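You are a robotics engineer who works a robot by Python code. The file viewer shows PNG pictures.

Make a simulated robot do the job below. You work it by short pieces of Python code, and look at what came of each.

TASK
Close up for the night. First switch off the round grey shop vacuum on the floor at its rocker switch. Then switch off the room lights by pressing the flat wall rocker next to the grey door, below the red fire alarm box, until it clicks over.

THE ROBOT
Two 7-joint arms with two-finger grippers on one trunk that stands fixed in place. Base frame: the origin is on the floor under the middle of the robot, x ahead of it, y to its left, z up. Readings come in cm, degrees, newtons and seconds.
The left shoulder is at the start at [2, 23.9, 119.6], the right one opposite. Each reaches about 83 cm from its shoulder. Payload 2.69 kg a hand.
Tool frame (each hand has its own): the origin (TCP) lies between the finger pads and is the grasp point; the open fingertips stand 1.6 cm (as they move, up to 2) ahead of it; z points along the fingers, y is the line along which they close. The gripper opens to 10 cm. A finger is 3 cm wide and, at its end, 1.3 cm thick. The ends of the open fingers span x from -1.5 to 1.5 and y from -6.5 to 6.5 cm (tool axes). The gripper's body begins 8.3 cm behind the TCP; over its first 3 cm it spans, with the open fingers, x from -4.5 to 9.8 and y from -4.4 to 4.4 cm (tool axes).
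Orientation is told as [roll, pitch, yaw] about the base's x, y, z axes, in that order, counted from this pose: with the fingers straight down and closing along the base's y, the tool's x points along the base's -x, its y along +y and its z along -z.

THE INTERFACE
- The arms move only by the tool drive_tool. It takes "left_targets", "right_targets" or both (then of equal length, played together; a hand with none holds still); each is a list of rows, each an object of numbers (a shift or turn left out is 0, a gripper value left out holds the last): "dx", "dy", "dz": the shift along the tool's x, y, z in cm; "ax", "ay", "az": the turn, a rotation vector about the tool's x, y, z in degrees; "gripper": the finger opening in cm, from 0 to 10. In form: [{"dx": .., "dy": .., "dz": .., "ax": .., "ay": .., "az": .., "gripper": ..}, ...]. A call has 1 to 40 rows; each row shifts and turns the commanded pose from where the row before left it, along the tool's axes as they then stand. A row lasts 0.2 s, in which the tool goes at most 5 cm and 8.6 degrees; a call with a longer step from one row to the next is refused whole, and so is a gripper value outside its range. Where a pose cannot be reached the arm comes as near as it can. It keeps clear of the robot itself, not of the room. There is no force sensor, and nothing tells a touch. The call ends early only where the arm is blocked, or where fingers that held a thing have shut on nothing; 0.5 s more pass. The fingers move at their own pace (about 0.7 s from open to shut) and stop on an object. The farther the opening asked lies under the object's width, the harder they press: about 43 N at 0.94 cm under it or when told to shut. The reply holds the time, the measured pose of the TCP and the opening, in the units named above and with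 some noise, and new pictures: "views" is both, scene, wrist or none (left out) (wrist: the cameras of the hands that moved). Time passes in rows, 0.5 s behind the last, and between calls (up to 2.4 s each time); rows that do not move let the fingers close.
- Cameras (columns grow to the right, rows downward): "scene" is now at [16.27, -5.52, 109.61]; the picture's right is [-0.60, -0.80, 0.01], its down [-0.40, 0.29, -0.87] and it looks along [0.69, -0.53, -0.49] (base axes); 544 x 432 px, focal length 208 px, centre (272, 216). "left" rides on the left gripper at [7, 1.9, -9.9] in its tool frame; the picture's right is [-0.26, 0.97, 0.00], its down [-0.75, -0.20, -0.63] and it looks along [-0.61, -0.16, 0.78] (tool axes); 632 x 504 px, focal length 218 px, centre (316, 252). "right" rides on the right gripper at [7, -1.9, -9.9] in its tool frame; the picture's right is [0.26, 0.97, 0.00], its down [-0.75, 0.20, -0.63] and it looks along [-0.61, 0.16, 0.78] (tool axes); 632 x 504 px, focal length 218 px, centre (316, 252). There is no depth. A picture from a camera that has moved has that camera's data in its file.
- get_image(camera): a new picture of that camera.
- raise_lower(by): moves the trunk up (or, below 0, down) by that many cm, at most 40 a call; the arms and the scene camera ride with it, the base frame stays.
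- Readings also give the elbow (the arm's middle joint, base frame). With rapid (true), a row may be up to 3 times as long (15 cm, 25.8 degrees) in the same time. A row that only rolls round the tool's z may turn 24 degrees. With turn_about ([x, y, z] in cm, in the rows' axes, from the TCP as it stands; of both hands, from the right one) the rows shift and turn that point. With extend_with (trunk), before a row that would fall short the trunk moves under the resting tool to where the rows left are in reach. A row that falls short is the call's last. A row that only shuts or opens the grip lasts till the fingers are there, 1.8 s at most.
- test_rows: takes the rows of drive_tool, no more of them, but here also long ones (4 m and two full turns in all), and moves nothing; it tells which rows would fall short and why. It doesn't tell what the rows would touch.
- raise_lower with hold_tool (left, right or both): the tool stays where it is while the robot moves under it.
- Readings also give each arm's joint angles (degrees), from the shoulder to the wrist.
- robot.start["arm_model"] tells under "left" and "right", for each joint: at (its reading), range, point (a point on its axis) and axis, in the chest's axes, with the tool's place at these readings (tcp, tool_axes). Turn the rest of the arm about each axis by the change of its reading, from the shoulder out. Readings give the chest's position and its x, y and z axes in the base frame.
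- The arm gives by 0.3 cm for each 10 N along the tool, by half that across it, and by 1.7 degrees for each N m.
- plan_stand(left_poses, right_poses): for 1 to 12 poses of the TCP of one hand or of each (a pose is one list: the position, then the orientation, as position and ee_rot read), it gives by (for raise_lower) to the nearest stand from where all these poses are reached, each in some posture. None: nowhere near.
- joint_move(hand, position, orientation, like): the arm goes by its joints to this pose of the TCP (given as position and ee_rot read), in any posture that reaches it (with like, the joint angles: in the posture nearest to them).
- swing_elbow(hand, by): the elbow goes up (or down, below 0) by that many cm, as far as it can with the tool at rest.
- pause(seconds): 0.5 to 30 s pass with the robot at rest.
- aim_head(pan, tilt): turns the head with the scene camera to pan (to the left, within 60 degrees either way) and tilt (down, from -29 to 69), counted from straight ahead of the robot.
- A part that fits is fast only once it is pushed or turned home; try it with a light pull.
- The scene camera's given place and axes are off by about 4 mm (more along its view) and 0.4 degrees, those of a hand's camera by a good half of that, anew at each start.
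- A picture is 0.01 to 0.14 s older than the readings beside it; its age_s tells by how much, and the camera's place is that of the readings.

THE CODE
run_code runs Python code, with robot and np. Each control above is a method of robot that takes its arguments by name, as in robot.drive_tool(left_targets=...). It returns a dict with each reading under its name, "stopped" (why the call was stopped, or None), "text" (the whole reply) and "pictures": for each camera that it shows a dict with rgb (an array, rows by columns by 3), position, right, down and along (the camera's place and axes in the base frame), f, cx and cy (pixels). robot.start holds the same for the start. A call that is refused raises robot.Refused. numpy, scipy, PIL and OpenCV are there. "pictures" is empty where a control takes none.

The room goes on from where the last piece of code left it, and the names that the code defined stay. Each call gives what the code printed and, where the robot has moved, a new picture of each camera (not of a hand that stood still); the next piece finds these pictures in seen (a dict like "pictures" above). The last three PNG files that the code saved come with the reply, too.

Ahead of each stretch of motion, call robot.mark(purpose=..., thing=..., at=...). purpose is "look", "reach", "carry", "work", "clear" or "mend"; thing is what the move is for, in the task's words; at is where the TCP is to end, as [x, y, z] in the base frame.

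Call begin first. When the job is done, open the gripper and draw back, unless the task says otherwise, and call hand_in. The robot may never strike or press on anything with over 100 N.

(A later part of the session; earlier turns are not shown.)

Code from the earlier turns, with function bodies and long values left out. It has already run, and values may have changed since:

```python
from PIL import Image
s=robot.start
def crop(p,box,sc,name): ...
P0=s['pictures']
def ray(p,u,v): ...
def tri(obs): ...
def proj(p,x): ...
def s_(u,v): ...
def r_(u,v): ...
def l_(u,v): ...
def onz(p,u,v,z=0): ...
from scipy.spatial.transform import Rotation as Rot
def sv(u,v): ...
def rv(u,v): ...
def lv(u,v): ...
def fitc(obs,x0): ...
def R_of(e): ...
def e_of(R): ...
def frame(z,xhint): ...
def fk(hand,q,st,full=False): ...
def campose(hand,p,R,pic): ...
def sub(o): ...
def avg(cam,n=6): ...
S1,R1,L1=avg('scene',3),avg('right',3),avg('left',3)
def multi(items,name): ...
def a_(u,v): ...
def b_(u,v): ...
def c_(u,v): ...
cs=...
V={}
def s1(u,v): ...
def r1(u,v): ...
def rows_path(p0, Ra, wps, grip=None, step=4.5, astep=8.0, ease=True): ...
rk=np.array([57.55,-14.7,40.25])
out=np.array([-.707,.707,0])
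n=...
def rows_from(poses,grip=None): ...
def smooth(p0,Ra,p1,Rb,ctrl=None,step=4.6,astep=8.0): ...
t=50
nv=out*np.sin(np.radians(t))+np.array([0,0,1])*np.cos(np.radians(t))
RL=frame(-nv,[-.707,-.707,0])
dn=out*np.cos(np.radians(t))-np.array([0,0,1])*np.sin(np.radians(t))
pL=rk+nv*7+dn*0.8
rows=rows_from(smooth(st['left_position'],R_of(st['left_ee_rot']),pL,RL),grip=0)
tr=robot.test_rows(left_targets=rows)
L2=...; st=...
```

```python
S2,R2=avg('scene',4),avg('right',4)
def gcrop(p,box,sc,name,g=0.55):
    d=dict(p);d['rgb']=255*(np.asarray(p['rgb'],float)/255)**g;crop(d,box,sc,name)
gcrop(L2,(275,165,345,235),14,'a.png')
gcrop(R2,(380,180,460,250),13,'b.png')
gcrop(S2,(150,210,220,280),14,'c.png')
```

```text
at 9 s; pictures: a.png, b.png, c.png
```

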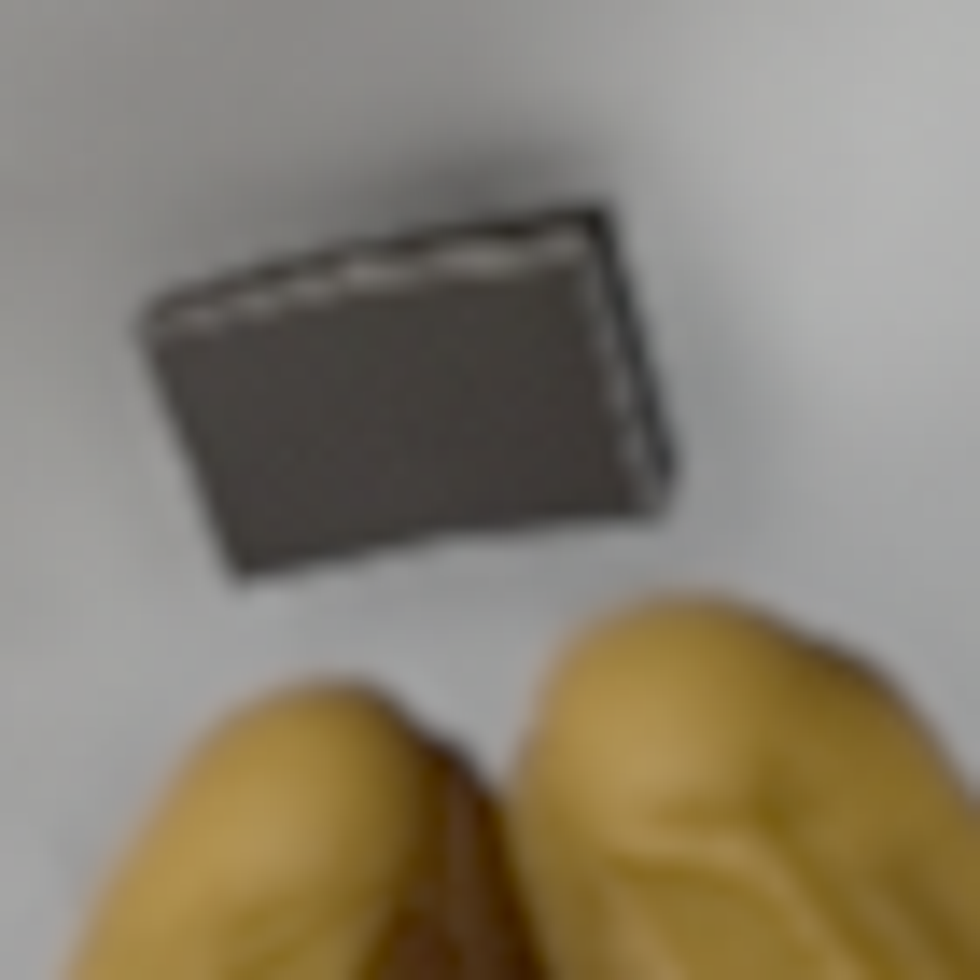

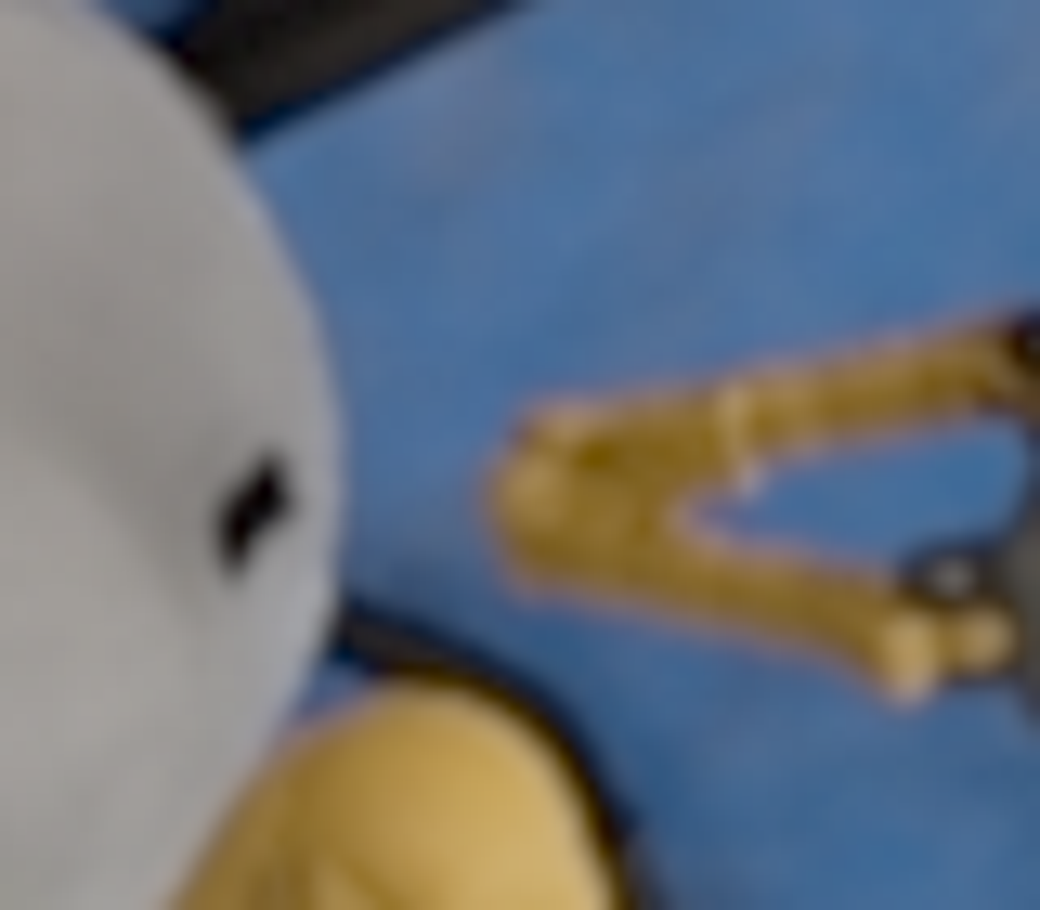

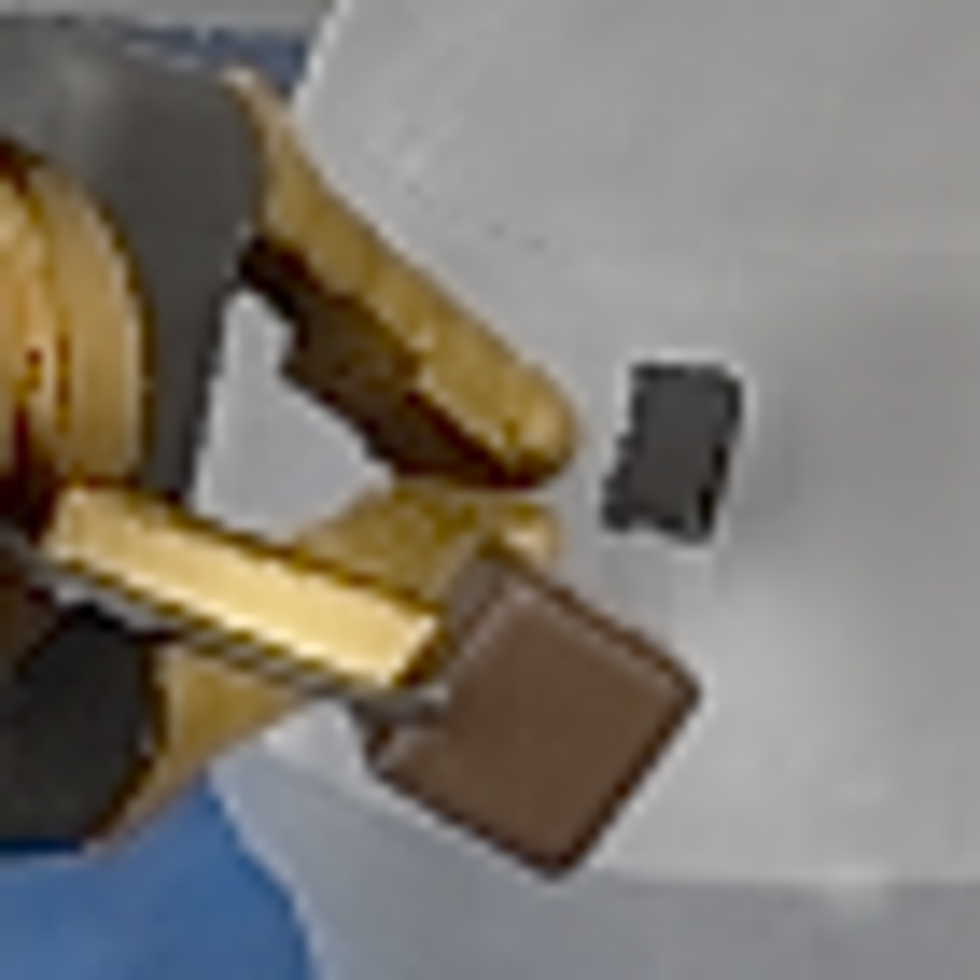

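```python
def d_(u,v):return (L2,275+u/14,165+v/14)
def e_(u,v):return (R2,380+u/13,180+v/13)
def f_(u,v):return (S2,150+u/14,210+v/14)
def toolpose(hand,pic):
    pc=P0[hand];p0=np.array(s[hand+'_position']);Rs=R_of(s[hand+'_ee_rot'])
    C0=np.c_[pc['right'],pc['down'],pc['along']];C=np.c_[pic['right'],pic['down'],pic['along']]
    R=Rot.from_matrix(C@C0.T@Rs).as_matrix();return pic['position']-R@Rs.T@(pc['position']-p0),R
pT,RT=toolpose('left',L2);print(pT,e_of(RT))
T=lambda x:RT.T@(x-pT)
near={'TL':d_(235,582),'TR':d_(140,325),'BR':d_(578,245),'BL':d_(650,515),'C':d_(402,408)}
for k in near:
    for nm,o in (('L+L+R',[near[k]]+cs[k][1:]),('L+L',[near[k],cs[k][2]]),('all',[near[k]]+cs[k])):
        x,e=tri(o);print(k,nm,x,T(x),e)
for nm,o in (('upper tip ball',[d_(310,800),f_(520,425),e_(535,485)]),('lower tip ball',[d_(680,730),f_(505,535),e_(560,440)])):
    x,e=tri(o);print(nm,T(x),e); x,e=tri([o[0],o[2]]);print(nm,T(x),e)
for q in ([0,0,1.6],[0.85,-.75,1.2],[0.85,.75,1.2],[0.85,-.75,1.9],[0.85,.75,1.9],[-0.85,-.75,1.9]):
    X=pT+RT@q;print(q,(proj(L2,X)-[275,165])*14,(proj(R2,X)-[380,180])*13,(proj(S2,X)-[150,210])*14)
```

```text
[ 53.29 -10.64  44.15] [-50.15   0.06  45.16]
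TL L+L+R [ 58.93 -14.93  41.32] [-0.94 -2.34  7.21] [0.08, 0.08, 0.04]
TL L+L [ 58.92 -14.95  41.28] [-0.91 -2.3   7.24] [0.05, 0.05]
TL all [ 58.89 -15.06  41.29] [-0.82 -2.35  7.27] [0.06, 0.38, 0.2, 0.15]
TR L+L+R [ 57.58 -16.15  41.28] [ 0.88 -2.24  7.16] [0.05, 0.08, 0.11]
TR L+L [ 57.44 -16.06  41.42] [ 0.92 -2.24  6.95] [0.03, 0.03]
TR all [ 57.51 -16.34  41.33] [ 1.06 -2.33  7.19] [0.2, 0.52, 0.12, 0.27]
BR L+L+R [ 56.18 -14.67  39.51] [0.81 0.42 6.73] [0.11, 0.09, 0.16]
BR L+L [ 56.02 -14.56  39.73] [0.85 0.38 6.44] [0.09, 0.09]
BR all [ 56.11 -14.88  39.46] [1.01 0.41 6.83] [0.23, 0.62, 0.14, 0.34]
BL L+L+R [ 57.35 -13.41  39.58] [-0.91  0.41  6.64] [0.14, 0.05, 0.16]
BL L+L [ 57.33 -13.37  39.64] [-0.91  0.39  6.57] [0.15, 0.15]
BL all [ 57.3  -13.56  39.55] [-0.76  0.39  6.71] [0.1, 0.46, 0.1, 0.32]
C L+L+R [ 57.5  -14.81  40.38] [-0.02 -0.91  6.97] [0.09, 0.04, 0.11]
C L+L [ 57.45 -14.78  40.42] [ 0.   -0.9   6.89] [0.1, 0.1]
C all [ 57.44 -14.97  40.38] [ 0.14 -0.95  7.02] [0.08, 0.46, 0.14, 0.27]
upper tip ball [ 1.12 -0.93  0.71] [0.22, 0.22, 0.25]
upper tip ball [ 0.97 -0.81  0.73] [0.19, 0.19]
lower tip ball [1.06 0.6  0.76] [0.19, 0.27, 0.3]
lower tip ball [0.86 0.7  0.78] [0.2, 0.2]
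[0, 0, 1.6] [558.69 881.28] [511.86 487.19] [453.65 492.28]
[0.85, -0.75, 1.2] [332.93 806.19] [508.27 480.  ] [502.66 445.01]
[0.85, 0.75, 1.2] [680.54 725.16] [534.97 430.92] [485.15 548.12]
[0.85, -0.75, 1.9] [342.68 722.37] [473.53 480.54] [526.49 448.03]
[0.85, 0.75, 1.9] [676.03 643.16] [500.35 431.89] [509.41 549.52]
[-0.85, -0.75, 1.9] [ 452.17 1029.17] [493.96 542.59] [419.48 437.59]
at 9 s; pictures: none, as the robot has not moved
```

```python
pP=pL+RL@[0,0.84,5.7]
robot.mark(purpose='work',thing="shop vacuum's rocker switch",at=[float(x) for x in pP])
rows=[dict(dy=0.42,dz=1.4),dict(dy=0.42,dz=1.7),dict(dz=1.1),dict(dz=0.6),dict(dz=0.35),dict(dz=0.3),dict(dz=0.25)]
st=robot.drive_tool(left_targets=rows);print(st['text'],pP)
L3=avg('left',4);p3,R3=toolpose('left',L3);print(T(p3),e_of(R3))
gcrop(L3,(250,170,350,270),10,'a.png')
gcrop(avg('right',4),(380,180,460,250),13,'b.png')
gcrop(avg('scene',3),(160,210,230,280),14,'c.png')
```

```text
clock: 11.1
left_position: [55.6, -12.91, 40.46]
left_ee_rot: [-50.4, 0.1, 45.2]
left_opening: 0.0
left_joint angles: [89.4, -14.0, 30.6, 66.5, -3.4, 19.1, 50.2]
left_elbow: [32.79, 14.76, 76.85]
right_position: [39.69, -44.12, 84.58]
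right_ee_rot: [0.1, 0.0, 0.0]
right_opening: 10.01
right_joint angles: [167.2, 10.5, -25.4, 87.5, -3.3, -75.8, -26.3]
right_elbow: [11.43, -31.0, 109.84]
left joints allow a turn about the tool's z of: [30.0, -270.0]
trunk travel left (down, up): [-2.2, 66.8]
chest position: [1.18, 0.05, 79.69]
chest axes: [[0.9999, 0.0002, -0.0155], [-0.0002, 1.0, -0.0008], [0.0155, 0.0008, 0.9999]]
head pan, tilt: [-36.7, 28.6] [ 56.1  -13.25  39.83]
[-0.05  0.69  4.93] [-50.32   0.03  45.22]
at 11 s; pictures: scene, left, a.png, b.png, c.png
```

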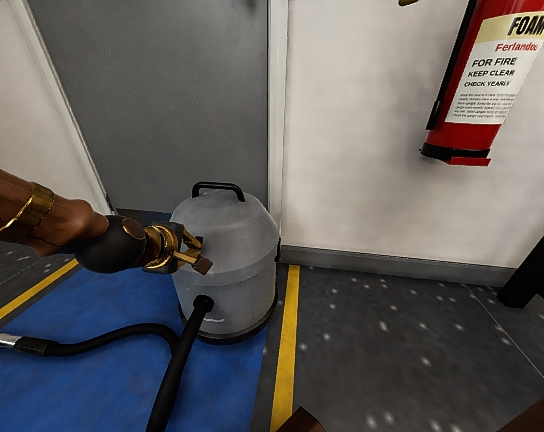

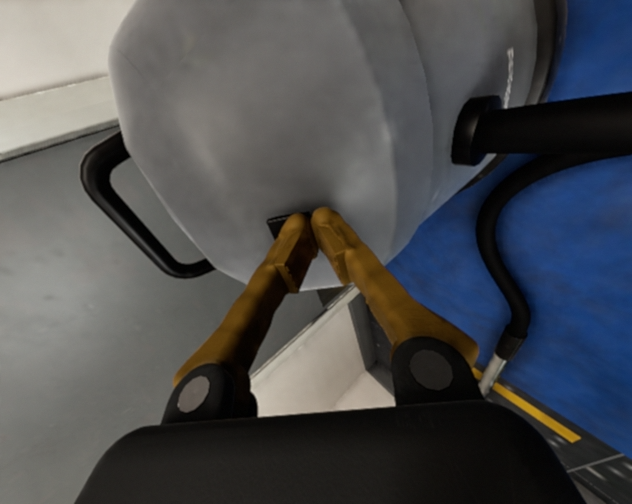

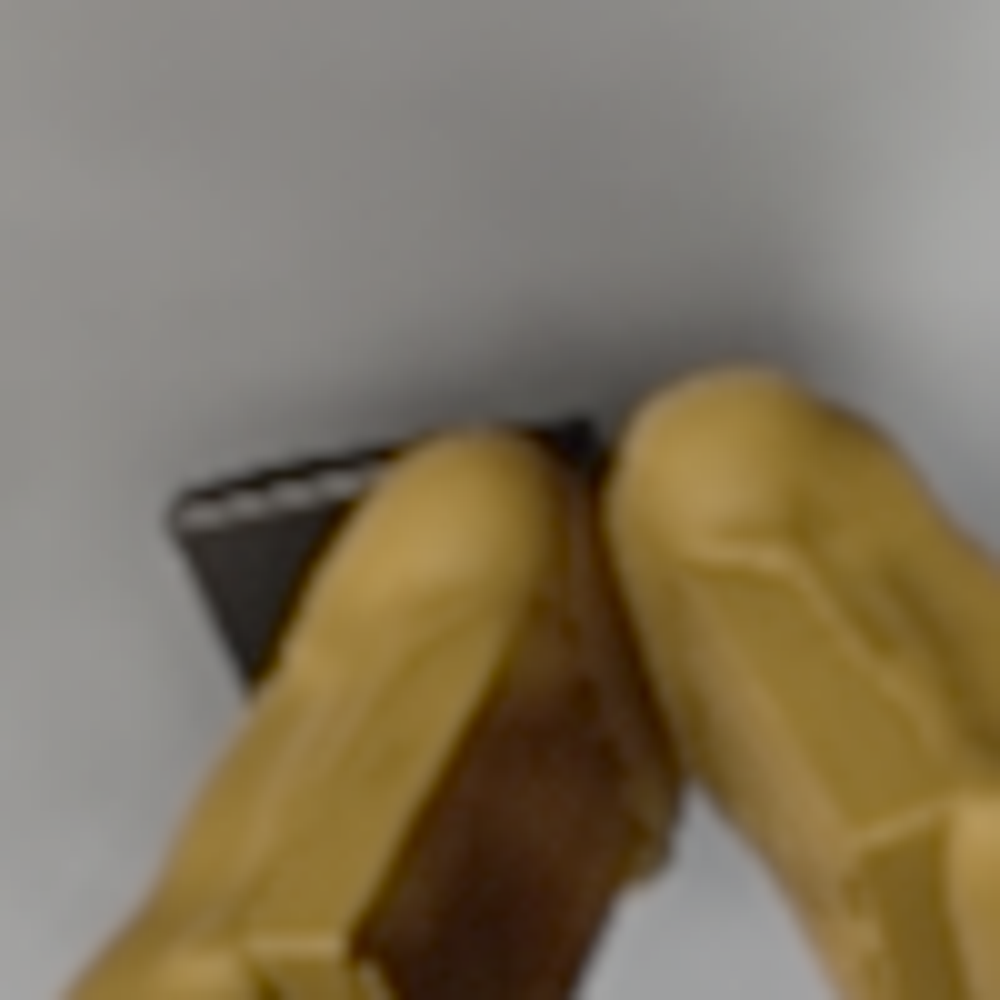

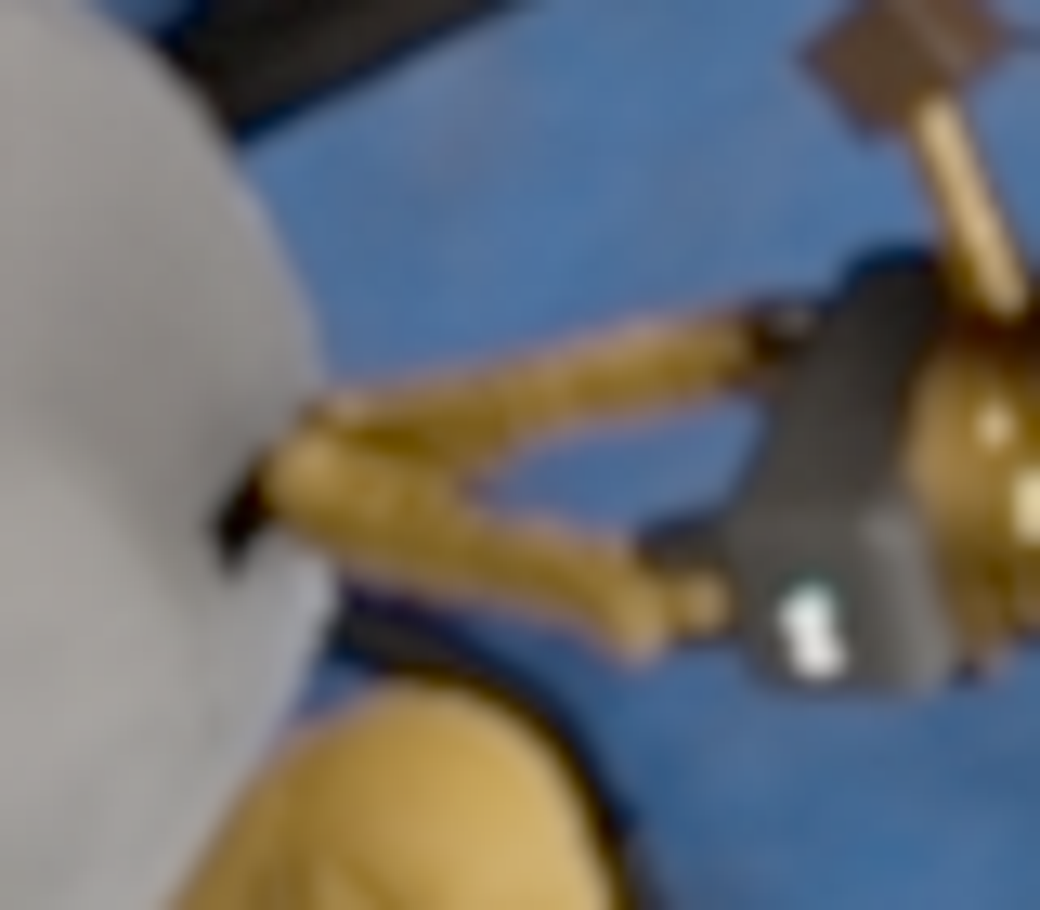

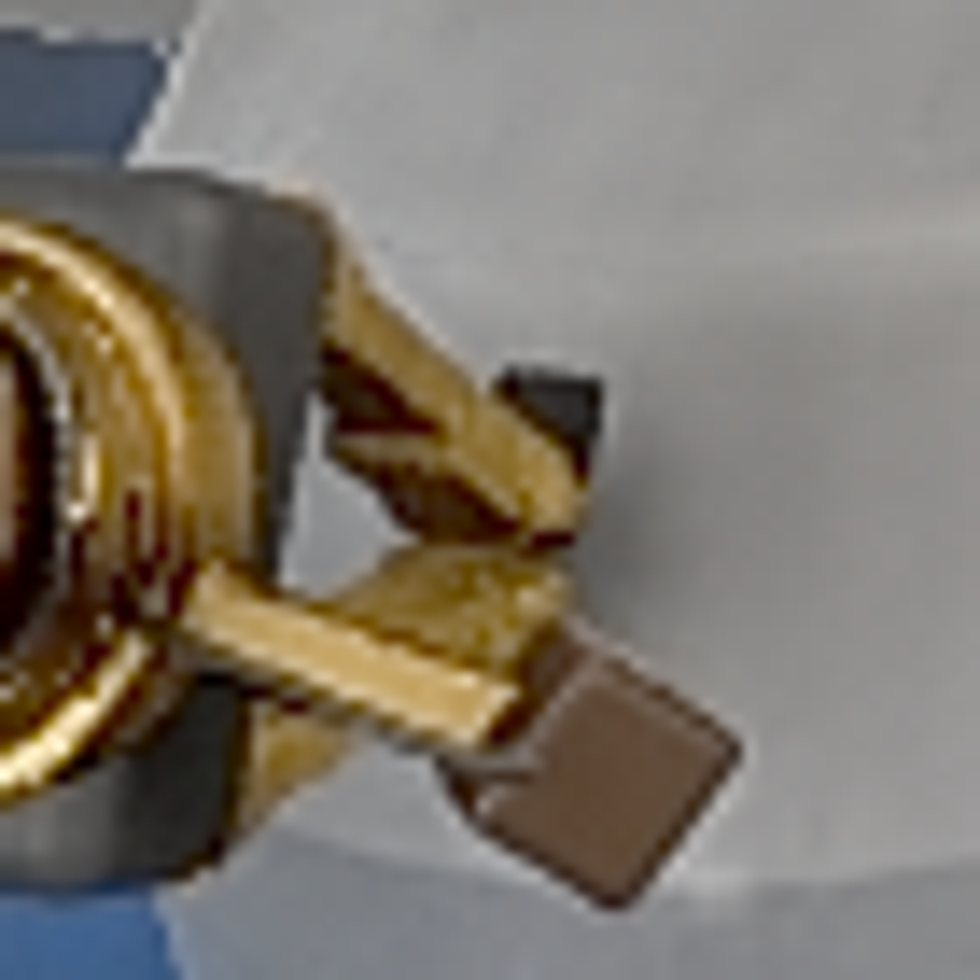

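```python
def g_(u,v):return (L3,250+u/10,170+v/10)
V2={k:tri([near[k]]+cs[k][1:])[0] for k in near}
for k,x in V2.items():print(k,T(x),(proj(L3,x)-[250,170])*10,(proj(L2,x)-[275,165])*14)
for nm,o in (('TR',[near['TR'],g_(168,522)]),('BRbottom',[d_(608,200),g_(592,415)]),('TRbottom',[d_(155,298),g_(182,495)])):
    x,e=tri(o);print(nm,T(x),e)
import cv2
def ortho(p,o,ex,ey,w,h,sc):
    xs=(np.arange(int(w*sc))/sc-w/2);ys=(np.arange(int(h*sc))/sc-h/2)
    X=o+xs[None,:,None]*ex+ys[:,None,None]*ey-p['position'];z=X@p['along']
    u=p['cx']+p['f']*(X@p['right'])/z-.5;v=p['cy']+p['f']*(X@p['down'])/z-.5
    im=cv2.remap((255*(np.asarray(p['rgb'],float)/255)**.5).astype(np.float32),u.astype(np.float32),v.astype(np.float32),cv2.INTER_CUBIC)
    im=np.clip(im,0,255).astype(np.uint8)
    for i in np.arange(0,w,1):
        for j in np.arange(0,h,1):cv2.circle(im,(int(i*sc),int(j*sc)),2,(255,0,0),-1)
    return im
o=pT+RT@[0.95,-1,7]
Image.fromarray(np.hstack([ortho(p,o,RT[:,1],-RT[:,2],6,6,110) for p in (L2,L3)])).save('a.png')
gcrop(L2,(100,0,560,300),2,'b.png');gcrop(L3,(60,0,580,300),2,'c.png')
```

```text
TL [-0.94 -2.34  7.21] [261.44 726.39] [235.77 595.46]
TR [ 0.88 -2.24  7.16] [168.82 506.55] [148.07 320.6 ]
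BR [0.81 0.42 6.73] [570.01 454.3 ] [596.81 243.05]
BL [-0.91  0.41  6.64] [642.94 688.13] [669.45 527.27]
C [-0.02 -0.91  6.97] [410.76 592.49] [413.1  419.86]
TR [ 0.93 -2.21  6.91] [0.04, 0.04]
BRbottom [0.91 0.54 7.01] [0.03, 0.03]
TRbottom [ 0.99 -2.12  7.09] [0.03, 0.03]
at 11 s; pictures: a.png, b.png, c.png
```

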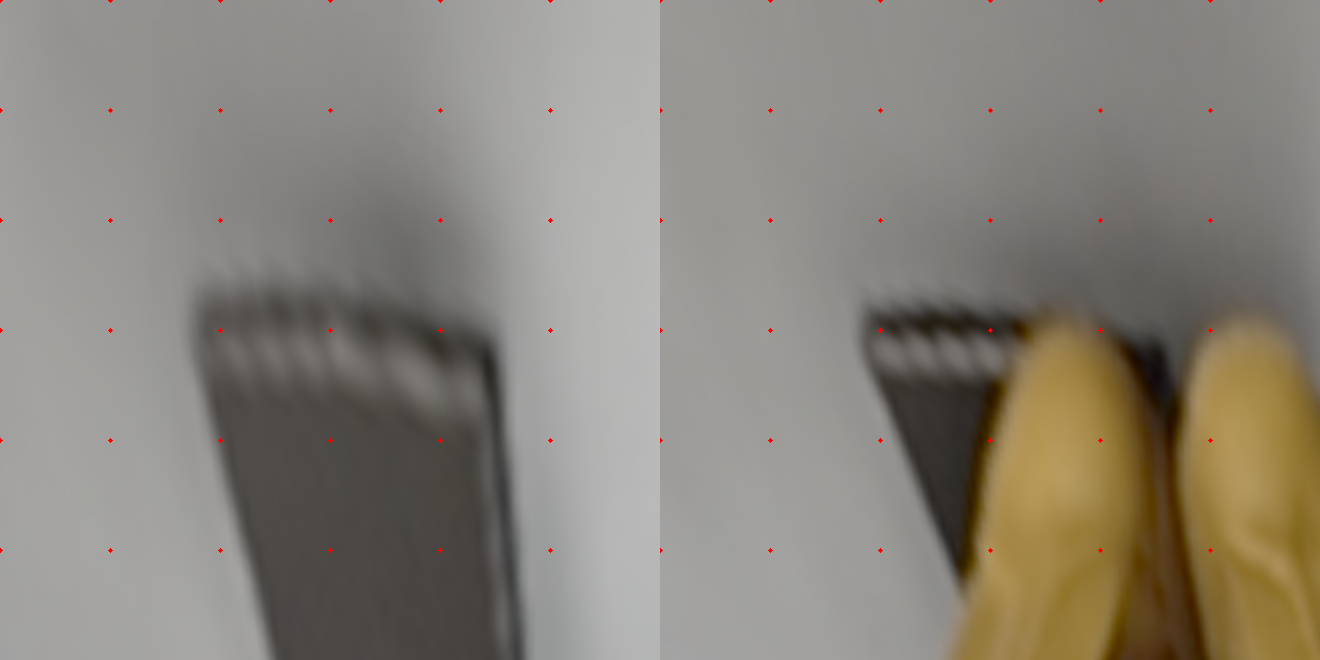

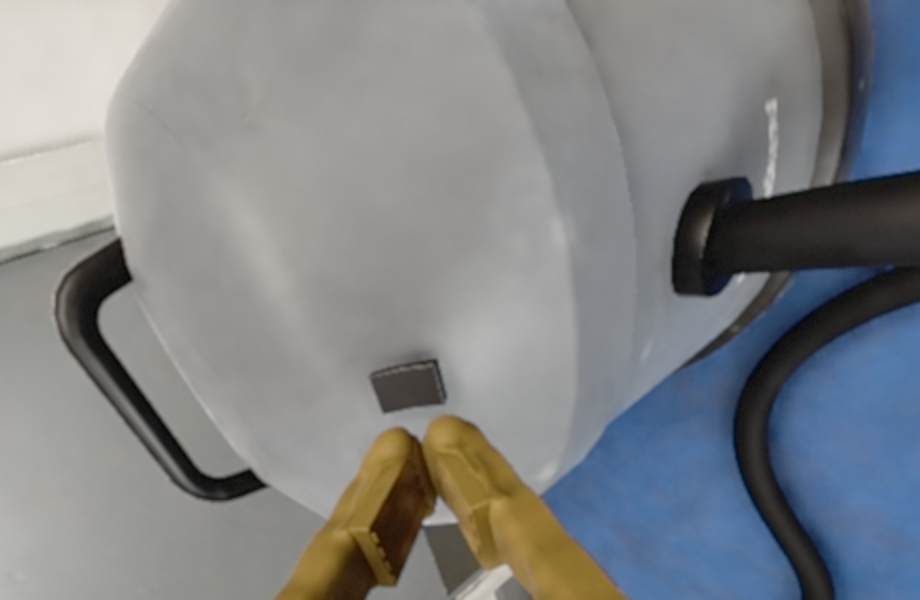

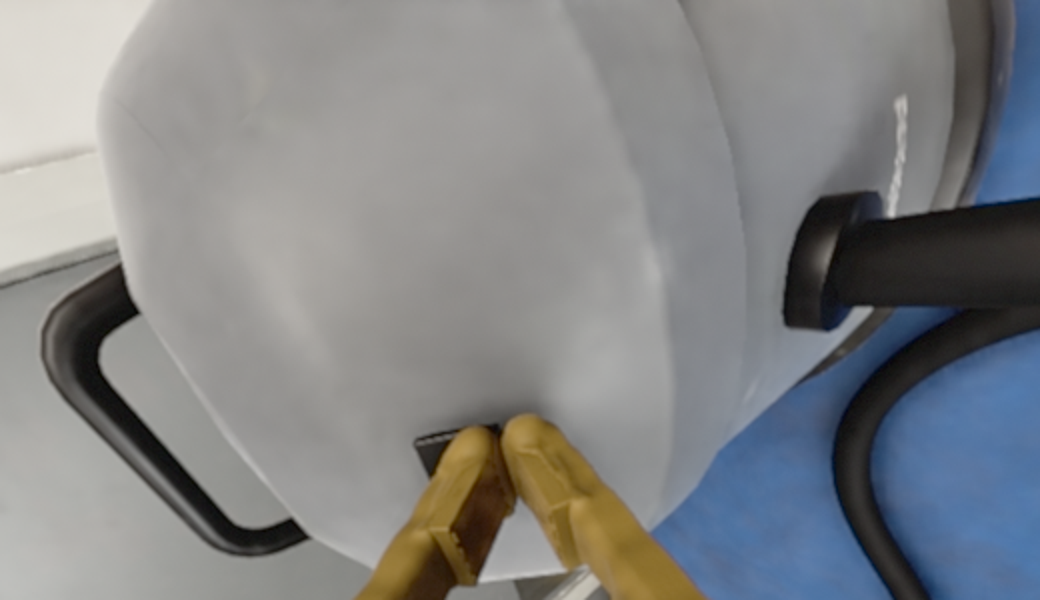

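```python
def stretch(p,box,sc,name,lo,hi):
    d=dict(p);d['rgb']=np.clip((np.asarray(p['rgb'],float)-lo)/(hi-lo),0,1)*255;crop(d,box,sc,name)
L3=avg('left',10);p3,R3=toolpose('left',L3);print(T(p3),e_of(R3))
stretch(L2,(265,155,345,235),12,'a.png',60,150)
stretch(L3,(250,180,330,260),12,'b.png',0,110)
def l2(u,v):return (L2,100+u/2,v/2)
def l3(u,v):return (L3,60+u/2,v/2)
rim=[l2(478,5),l2(535,140),l2(565,250),l2(578,370),l2(570,440),l3(562,5),l3(620,140),l3(655,270),l3(675,400),l3(668,490),r1(420,212),r1(250,245),r1(120,335),r1(560,235),r1(695,450),r1(600,680),r1(350,798),r1(55,500)]
x,f=fitc(rim,[67,-25,34,17]);print(x,f)
cx_=x
sil=[l2(150,8),l2(120,70),l3(140,8),l3(110,70),l2(530,495),l3(630,545)]
sil2=[l2(110,200),l2(135,300),l2(200,420),l2(270,490),l2(330,522),l3(105,200),l3(135,310),l3(200,420),l3(300,520),l3(380,562)]
import matplotlib;matplotlib.use('Agg');import matplotlib.pyplot as plt
plt.figure(figsize=(10,10))
for o_,col in [(q,'b') for q in sil]+[(q,'g') for q in sil2]:
    o,d=ray(*o_);X=o+np.linspace(5,50,300)[:,None]*d;plt.plot(np.linalg.norm(X[:,:2]-x[:2],axis=1),X[:,2],col,lw=.6)
for q in ([0,-2.25,7.05],[0,-.88,6.93],[0,.42,6.55],[0,.54,7.01],[0,-.08,6.58],[0,1.46,6.58]):
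    X=pT+RT@q;plt.plot(np.linalg.norm(X[:2]-x[:2]),X[2],'r.')
plt.plot(x[3],x[2],'ko');plt.xlim(7,20);plt.ylim(33,46);plt.grid();plt.savefig('c.png')
```

```text
[-0.05  0.69  4.93] [-50.32   0.03  45.22]
[ 68.38 -24.57  34.21  18.25] [ 0.49  0.2   0.05 -0.09 -0.22  0.23  0.12 -0.06 -0.08 -0.17  0.12  0.05
 -0.04  0.48 -0.73 -0.56  1.17 -0.95]
Traceback (most recent call last):
  File "code16", line 14, in <module>
    import matplotlib;matplotlib.use('Agg');import matplotlib.pyplot as plt
    ^^^^^^^^^^^^^^^^^
ModuleNotFoundError: No module named 'matplotlib'
at 11 s; pictures: a.png, b.png
```

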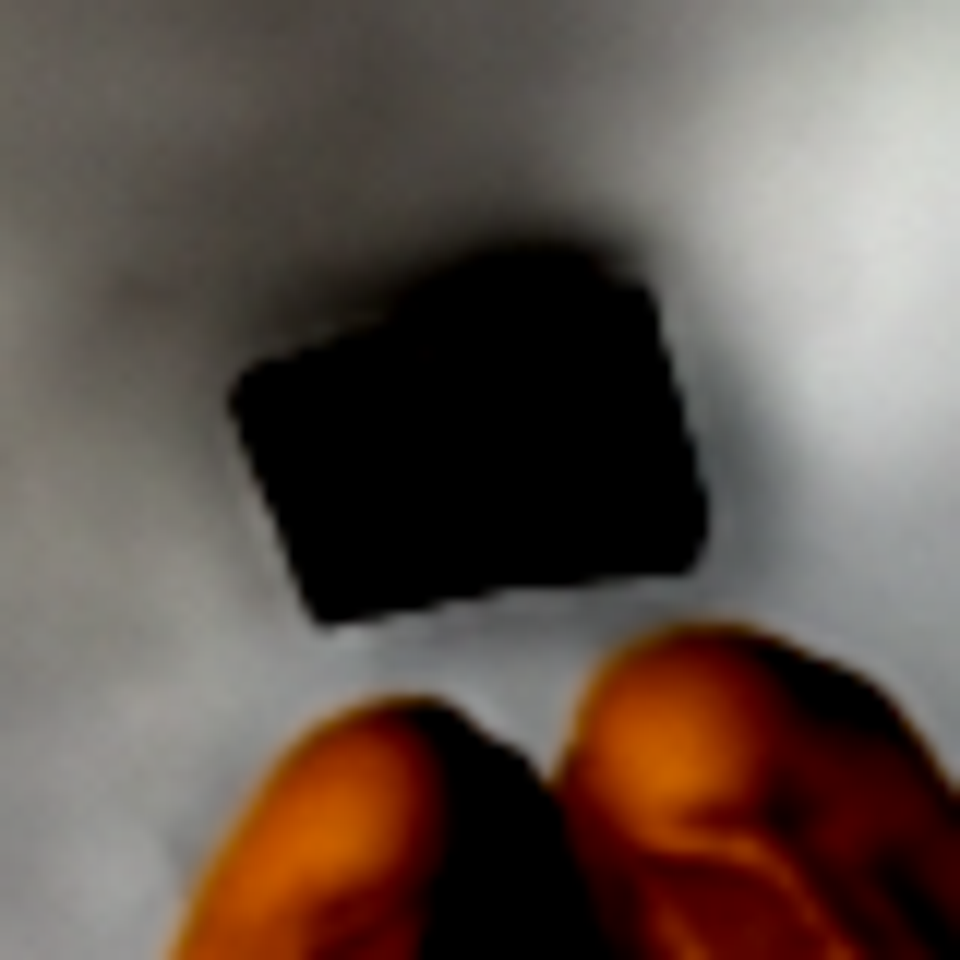

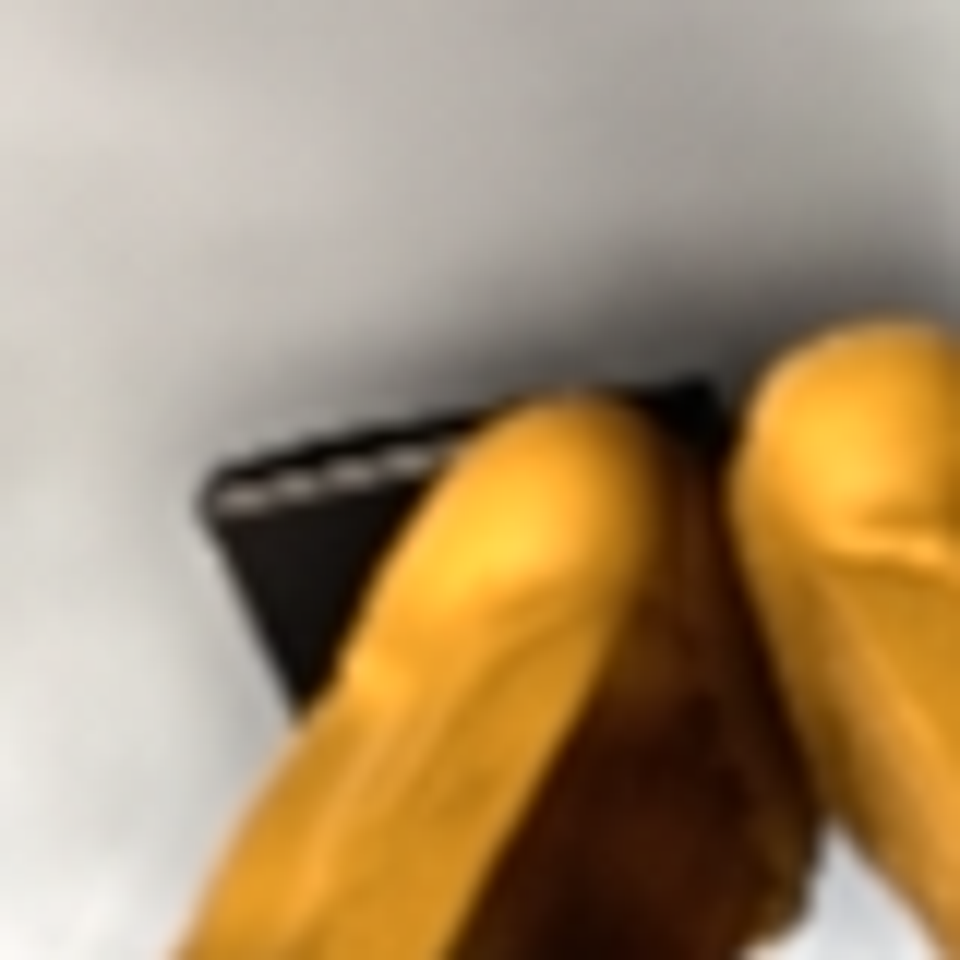

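```python
rim=[l2(478,5),l2(535,140),l2(565,250),l2(578,370),l2(570,440),l3(562,5),l3(620,140),l3(655,270),l3(675,400),l3(668,490),r1(420,212),r1(250,245),r1(120,335),r1(560,235),r1(695,450),r1(55,500),lv(400,155),lv(130,430),lv(682,450),lv(420,728),lv(600,262),rv(400,212),rv(240,270),rv(705,490),rv(420,795),rv(112,500)]
x,f=fitc(rim,[67,-25,34,17]);print(x,f)
img=np.full((1040,1040,3),255,np.uint8)
def pp(r,z):return (int((r-7)*80),int((46-z)*80))
for i in range(14):cv2.line(img,(i*80,0),(i*80,1040),(220,220,220));cv2.line(img,(0,i*80),(1040,i*80),(220,220,220))
for o_,col in [(q,(0,0,255)) for q in sil]+[(q,(0,150,0)) for q in sil2]:
    o,d=ray(*o_);X=o+np.linspace(5,50,200)[:,None]*d
    cv2.polylines(img,[np.array([pp(np.linalg.norm(q[:2]-x[:2]),q[2]) for q in X],np.int32)],False,col,1)
for q in ([0,-2.25,7.05],[0,-.88,6.93],[0,.42,6.55],[0,.54,7.01],[0,-.08,6.58],[0,1.46,6.58]):
    X=pT+RT@q;cv2.circle(img,pp(np.linalg.norm(X[:2]-x[:2]),X[2]),4,(255,0,0),-1)
cv2.circle(img,pp(x[3],x[2]),5,(0,0,0),-1)
for o_ in [s1(100,440),s1(140,340),s1(175,260),s1(790,245),s1(850,330),s1(890,400)]:
    o,d=ray(*o_);X=o+np.linspace(40,80,200)[:,None]*d
    cv2.polylines(img,[np.array([pp(np.linalg.norm(q[:2]-[66.54,-25.31]),q[2]) for q in X],np.int32)],False,(200,0,200),1)
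X=np.array([56.66,-15.24,40.76]);cv2.circle(img,pp(np.linalg.norm(X[:2]-[66.54,-25.31]),X[2]),4,(200,0,200),-1)
cv2.circle(img,pp(17.17,34.22),4,(200,0,200),-1)
Image.fromarray(img).save('c.png')
stretch(L2,(275,165,345,235),14,'a.png',0,90)
```

```text
[ 67.46 -24.58  33.91  17.4 ] [ 0.23 -0.03 -0.1  -0.05  0.03 -0.02 -0.11 -0.23 -0.08  0.06 -0.03  0.07
  0.31  0.36 -0.29 -0.    0.21 -0.43  0.08  0.07 -0.06 -0.05  0.07  0.08
  0.1  -0.18]
at 11 s; pictures: c.png, a.png
```

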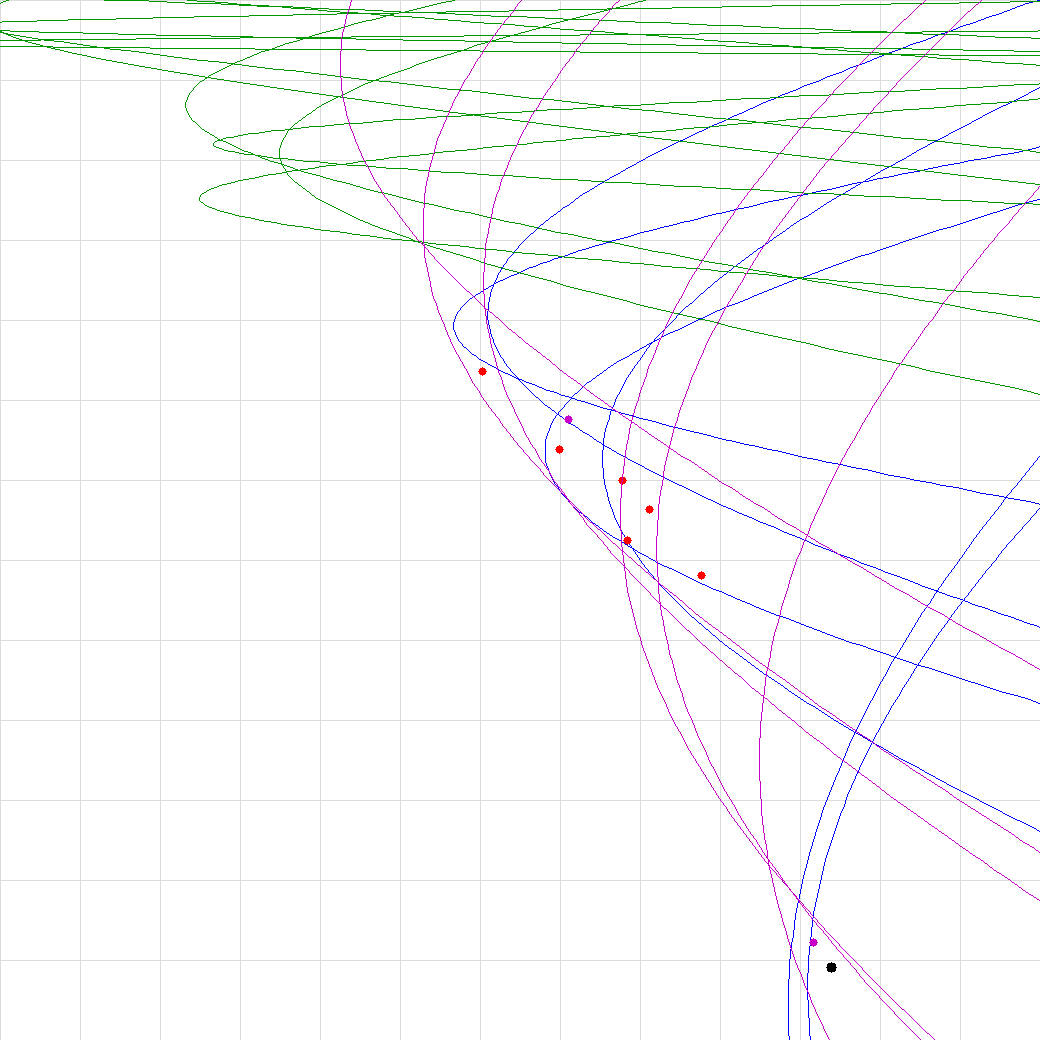

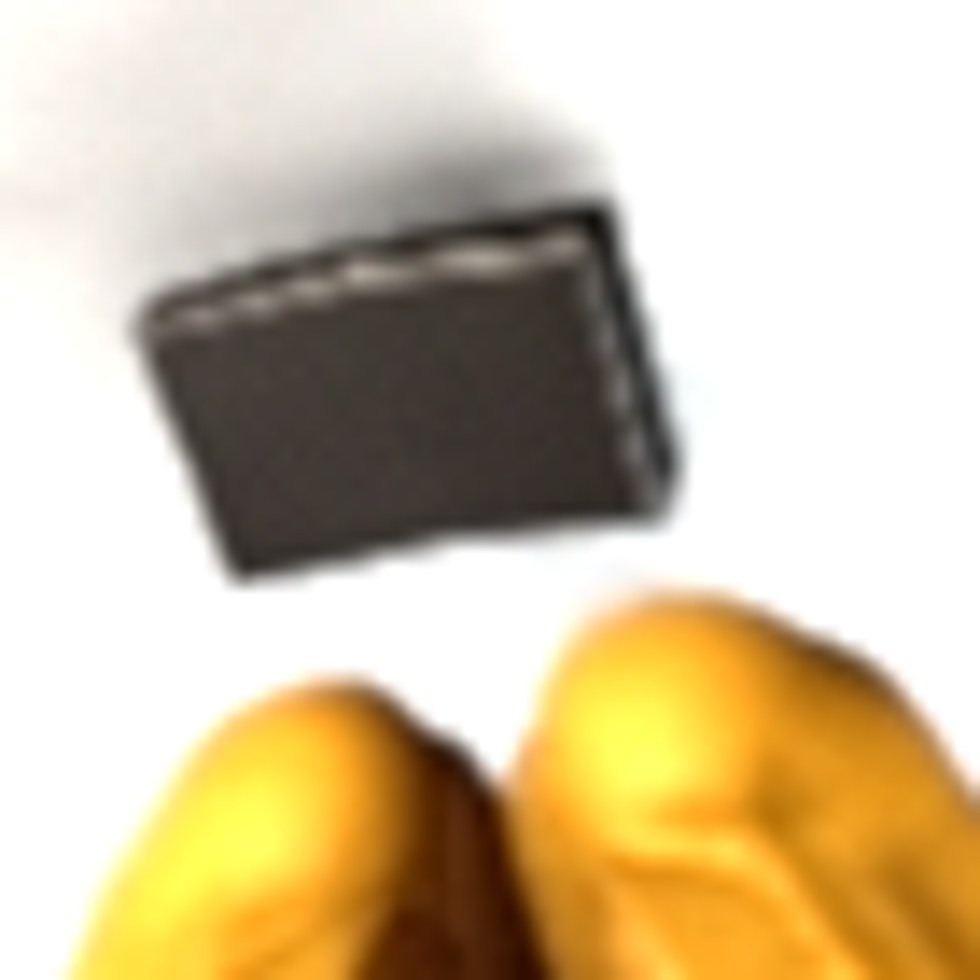

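```python
stA={'chest position':[1.37,0,79.55],'chest axes':[[0.9999,-0.0001,-0.0173],[0.0001,1,0.0001],[0.0173,-0.0001,0.9999]]}
pa,Ra=fk('left',[98.5,-10.2,31.5,82.3,-2.5,25.2,50.8],stA)
pb,Rb=fk('left',st['left_joint angles'],stA);pc,Rc=fk('left',st['left_joint angles'],st)
print(pa-pT,T(pa),e_of(Ra));print(RT.T@(pb-pa),e_of(Rb));print(RT.T@(pc-pa),e_of(Rc))
d=np.clip(128+3*(L3['rgb']-L2['rgb']),0,255);crop({'rgb':d},(160,180,500,430),3,'a.png')
for xx in (1.5,2,2.5,3):
    res=[]
    for u,v in((194,394),(431,370)):
        o,dd=ray(L2,u,v);o=T(o);dd=RT.T@dd;res.append(o+dd*(xx-o[0])/dd[0])
    print(xx,res)
S3=avg('scene',4);R3_=avg('right',4)
for p in (S2,S3,R2,R3_):print(p['position'],np.round(p['along'],4).tolist())
crop({'rgb':np.hstack([S2['rgb'][170:350,140:300],S3['rgb'][170:350,140:300]])},(0,0,320,180),4,'b.png')
```

```text
[-1.42 -0.05  0.73] [ 1.03  0.07 -1.21] [-50.84  -0.54  45.05]
[-0.09  0.69  4.87] [-50.96  -0.49  45.19]
[-0.03  0.57  4.63] [-51.07  -0.52  45.21]
1.5 [array([ 1.5 , -2.92, -7.69]), array([ 1.5 ,  3.11, -7.73])]
2 [array([ 2.  , -2.48, -7.88]), array([ 2.  ,  3.  , -7.92])]
2.5 [array([ 2.5 , -2.05, -8.08]), array([ 2.5 ,  2.9 , -8.11])]
3 [array([ 3.  , -1.61, -8.27]), array([ 3. ,  2.8, -8.3])]
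[15.59 -5.52 69.71] [0.6948, -0.525, -0.4915]
[15.48 -5.47 69.75] [0.6959, -0.5252, -0.4898]
[ 32.82 -46.15  94.41] [0.6066, 0.1657, -0.7776]
[ 32.73 -46.05  94.42] [0.6071, 0.1649, -0.7773]
at 11 s; pictures: a.png, b.png
```

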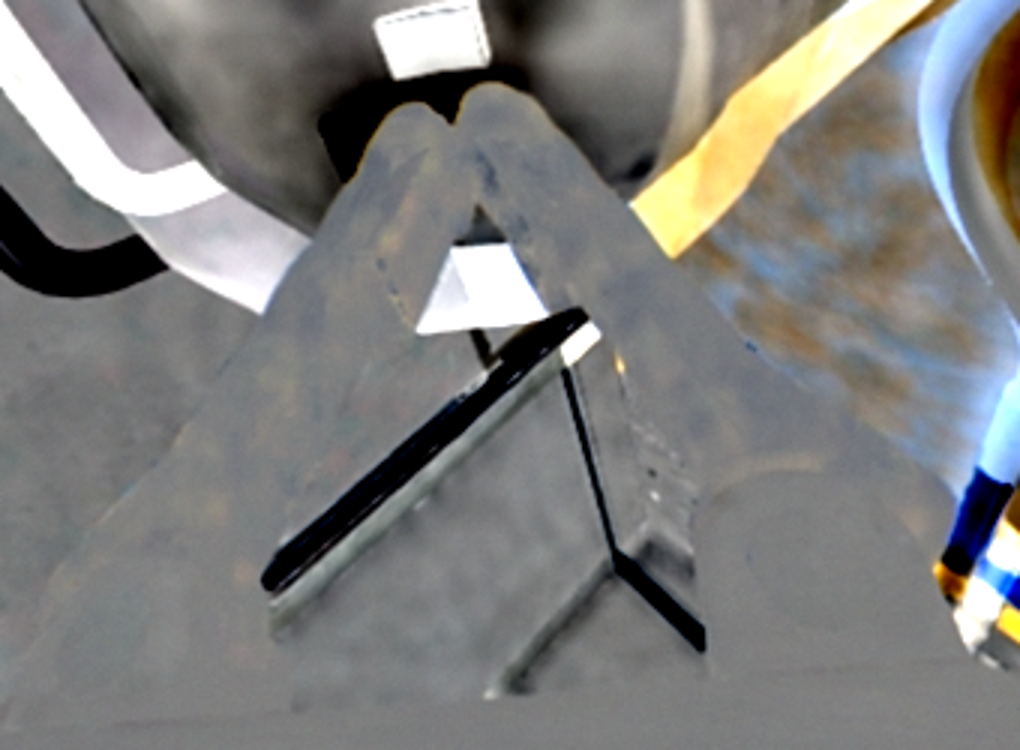

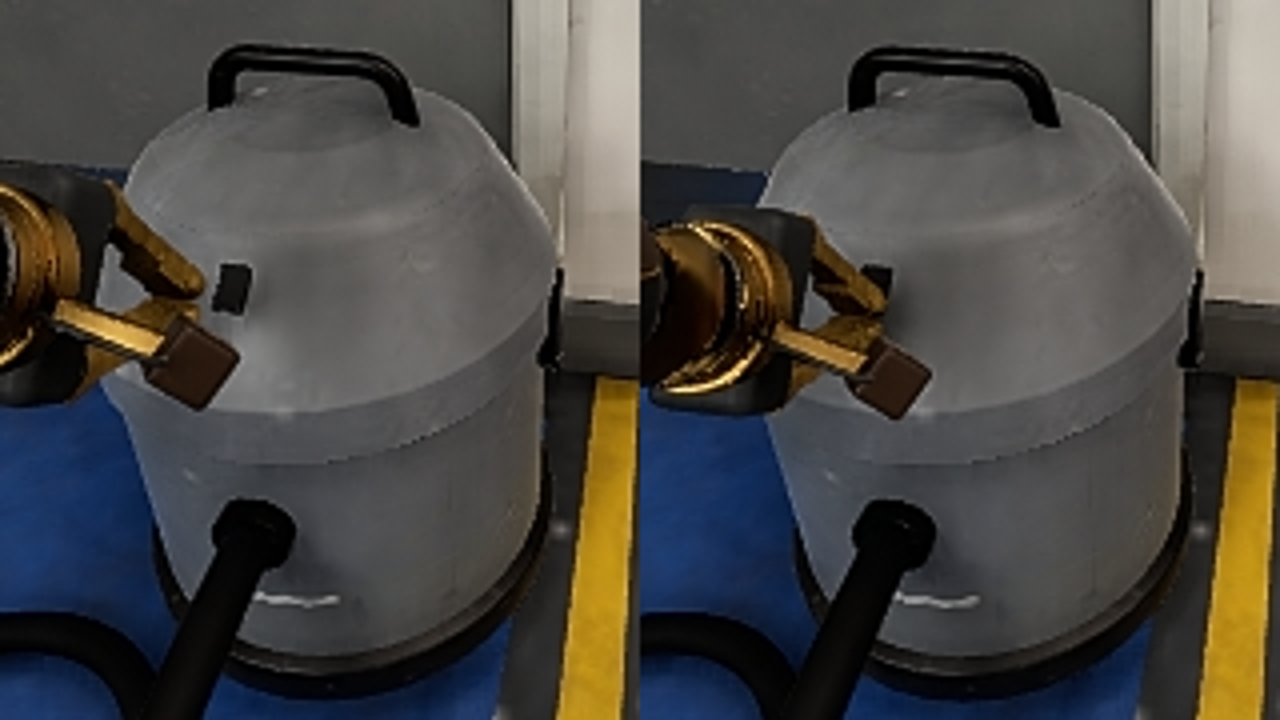

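```python
pP=pL+RL@[0,1.09,6.1]
robot.mark(purpose='work',thing="shop vacuum's rocker switch",at=[float(x) for x in pP])
st=robot.drive_tool(left_targets=[dict(dy=0.125,dz=0.2),dict(dy=0.125,dz=0.2)]);print(st['text'],pP)
L4=avg('left',5);p4,R4=toolpose('left',L4);print(T(p4),e_of(R4))
gcrop(L4,(250,170,350,270),10,'a.png')
```

```text
clock: 11.8
left_position: [55.6, -12.91, 40.45]
left_ee_rot: [-50.7, 0.1, 45.1]
left_opening: 0.0
left_joint angles: [89.0, -13.8, 30.9, 66.3, -3.9, 19.2, 50.1]
left_elbow: [32.87, 14.64, 76.48]
right_position: [39.73, -44.03, 84.66]
right_ee_rot: [0.1, -0.1, 0.0]
right_opening: 10.01
right_joint angles: [167.2, 10.5, -25.4, 87.5, -3.3, -75.8, -26.3]
right_elbow: [11.43, -31.0, 109.84]
left joints allow a turn about the tool's z of: [30.0, -270.0]
trunk travel left (down, up): [-2.2, 66.8]
chest position: [1.19, 0.07, 79.69]
chest axes: [[0.9999, 0.0004, -0.0144], [-0.0005, 1.0, -0.0011], [0.0144, 0.0011, 0.9999]]
head pan, tilt: [-36.7, 28.6] [ 56.2  -13.35  39.38]
[-0.08  0.69  4.87] [-50.66   0.09  45.07]
at 12 s; pictures: scene, a.png
```

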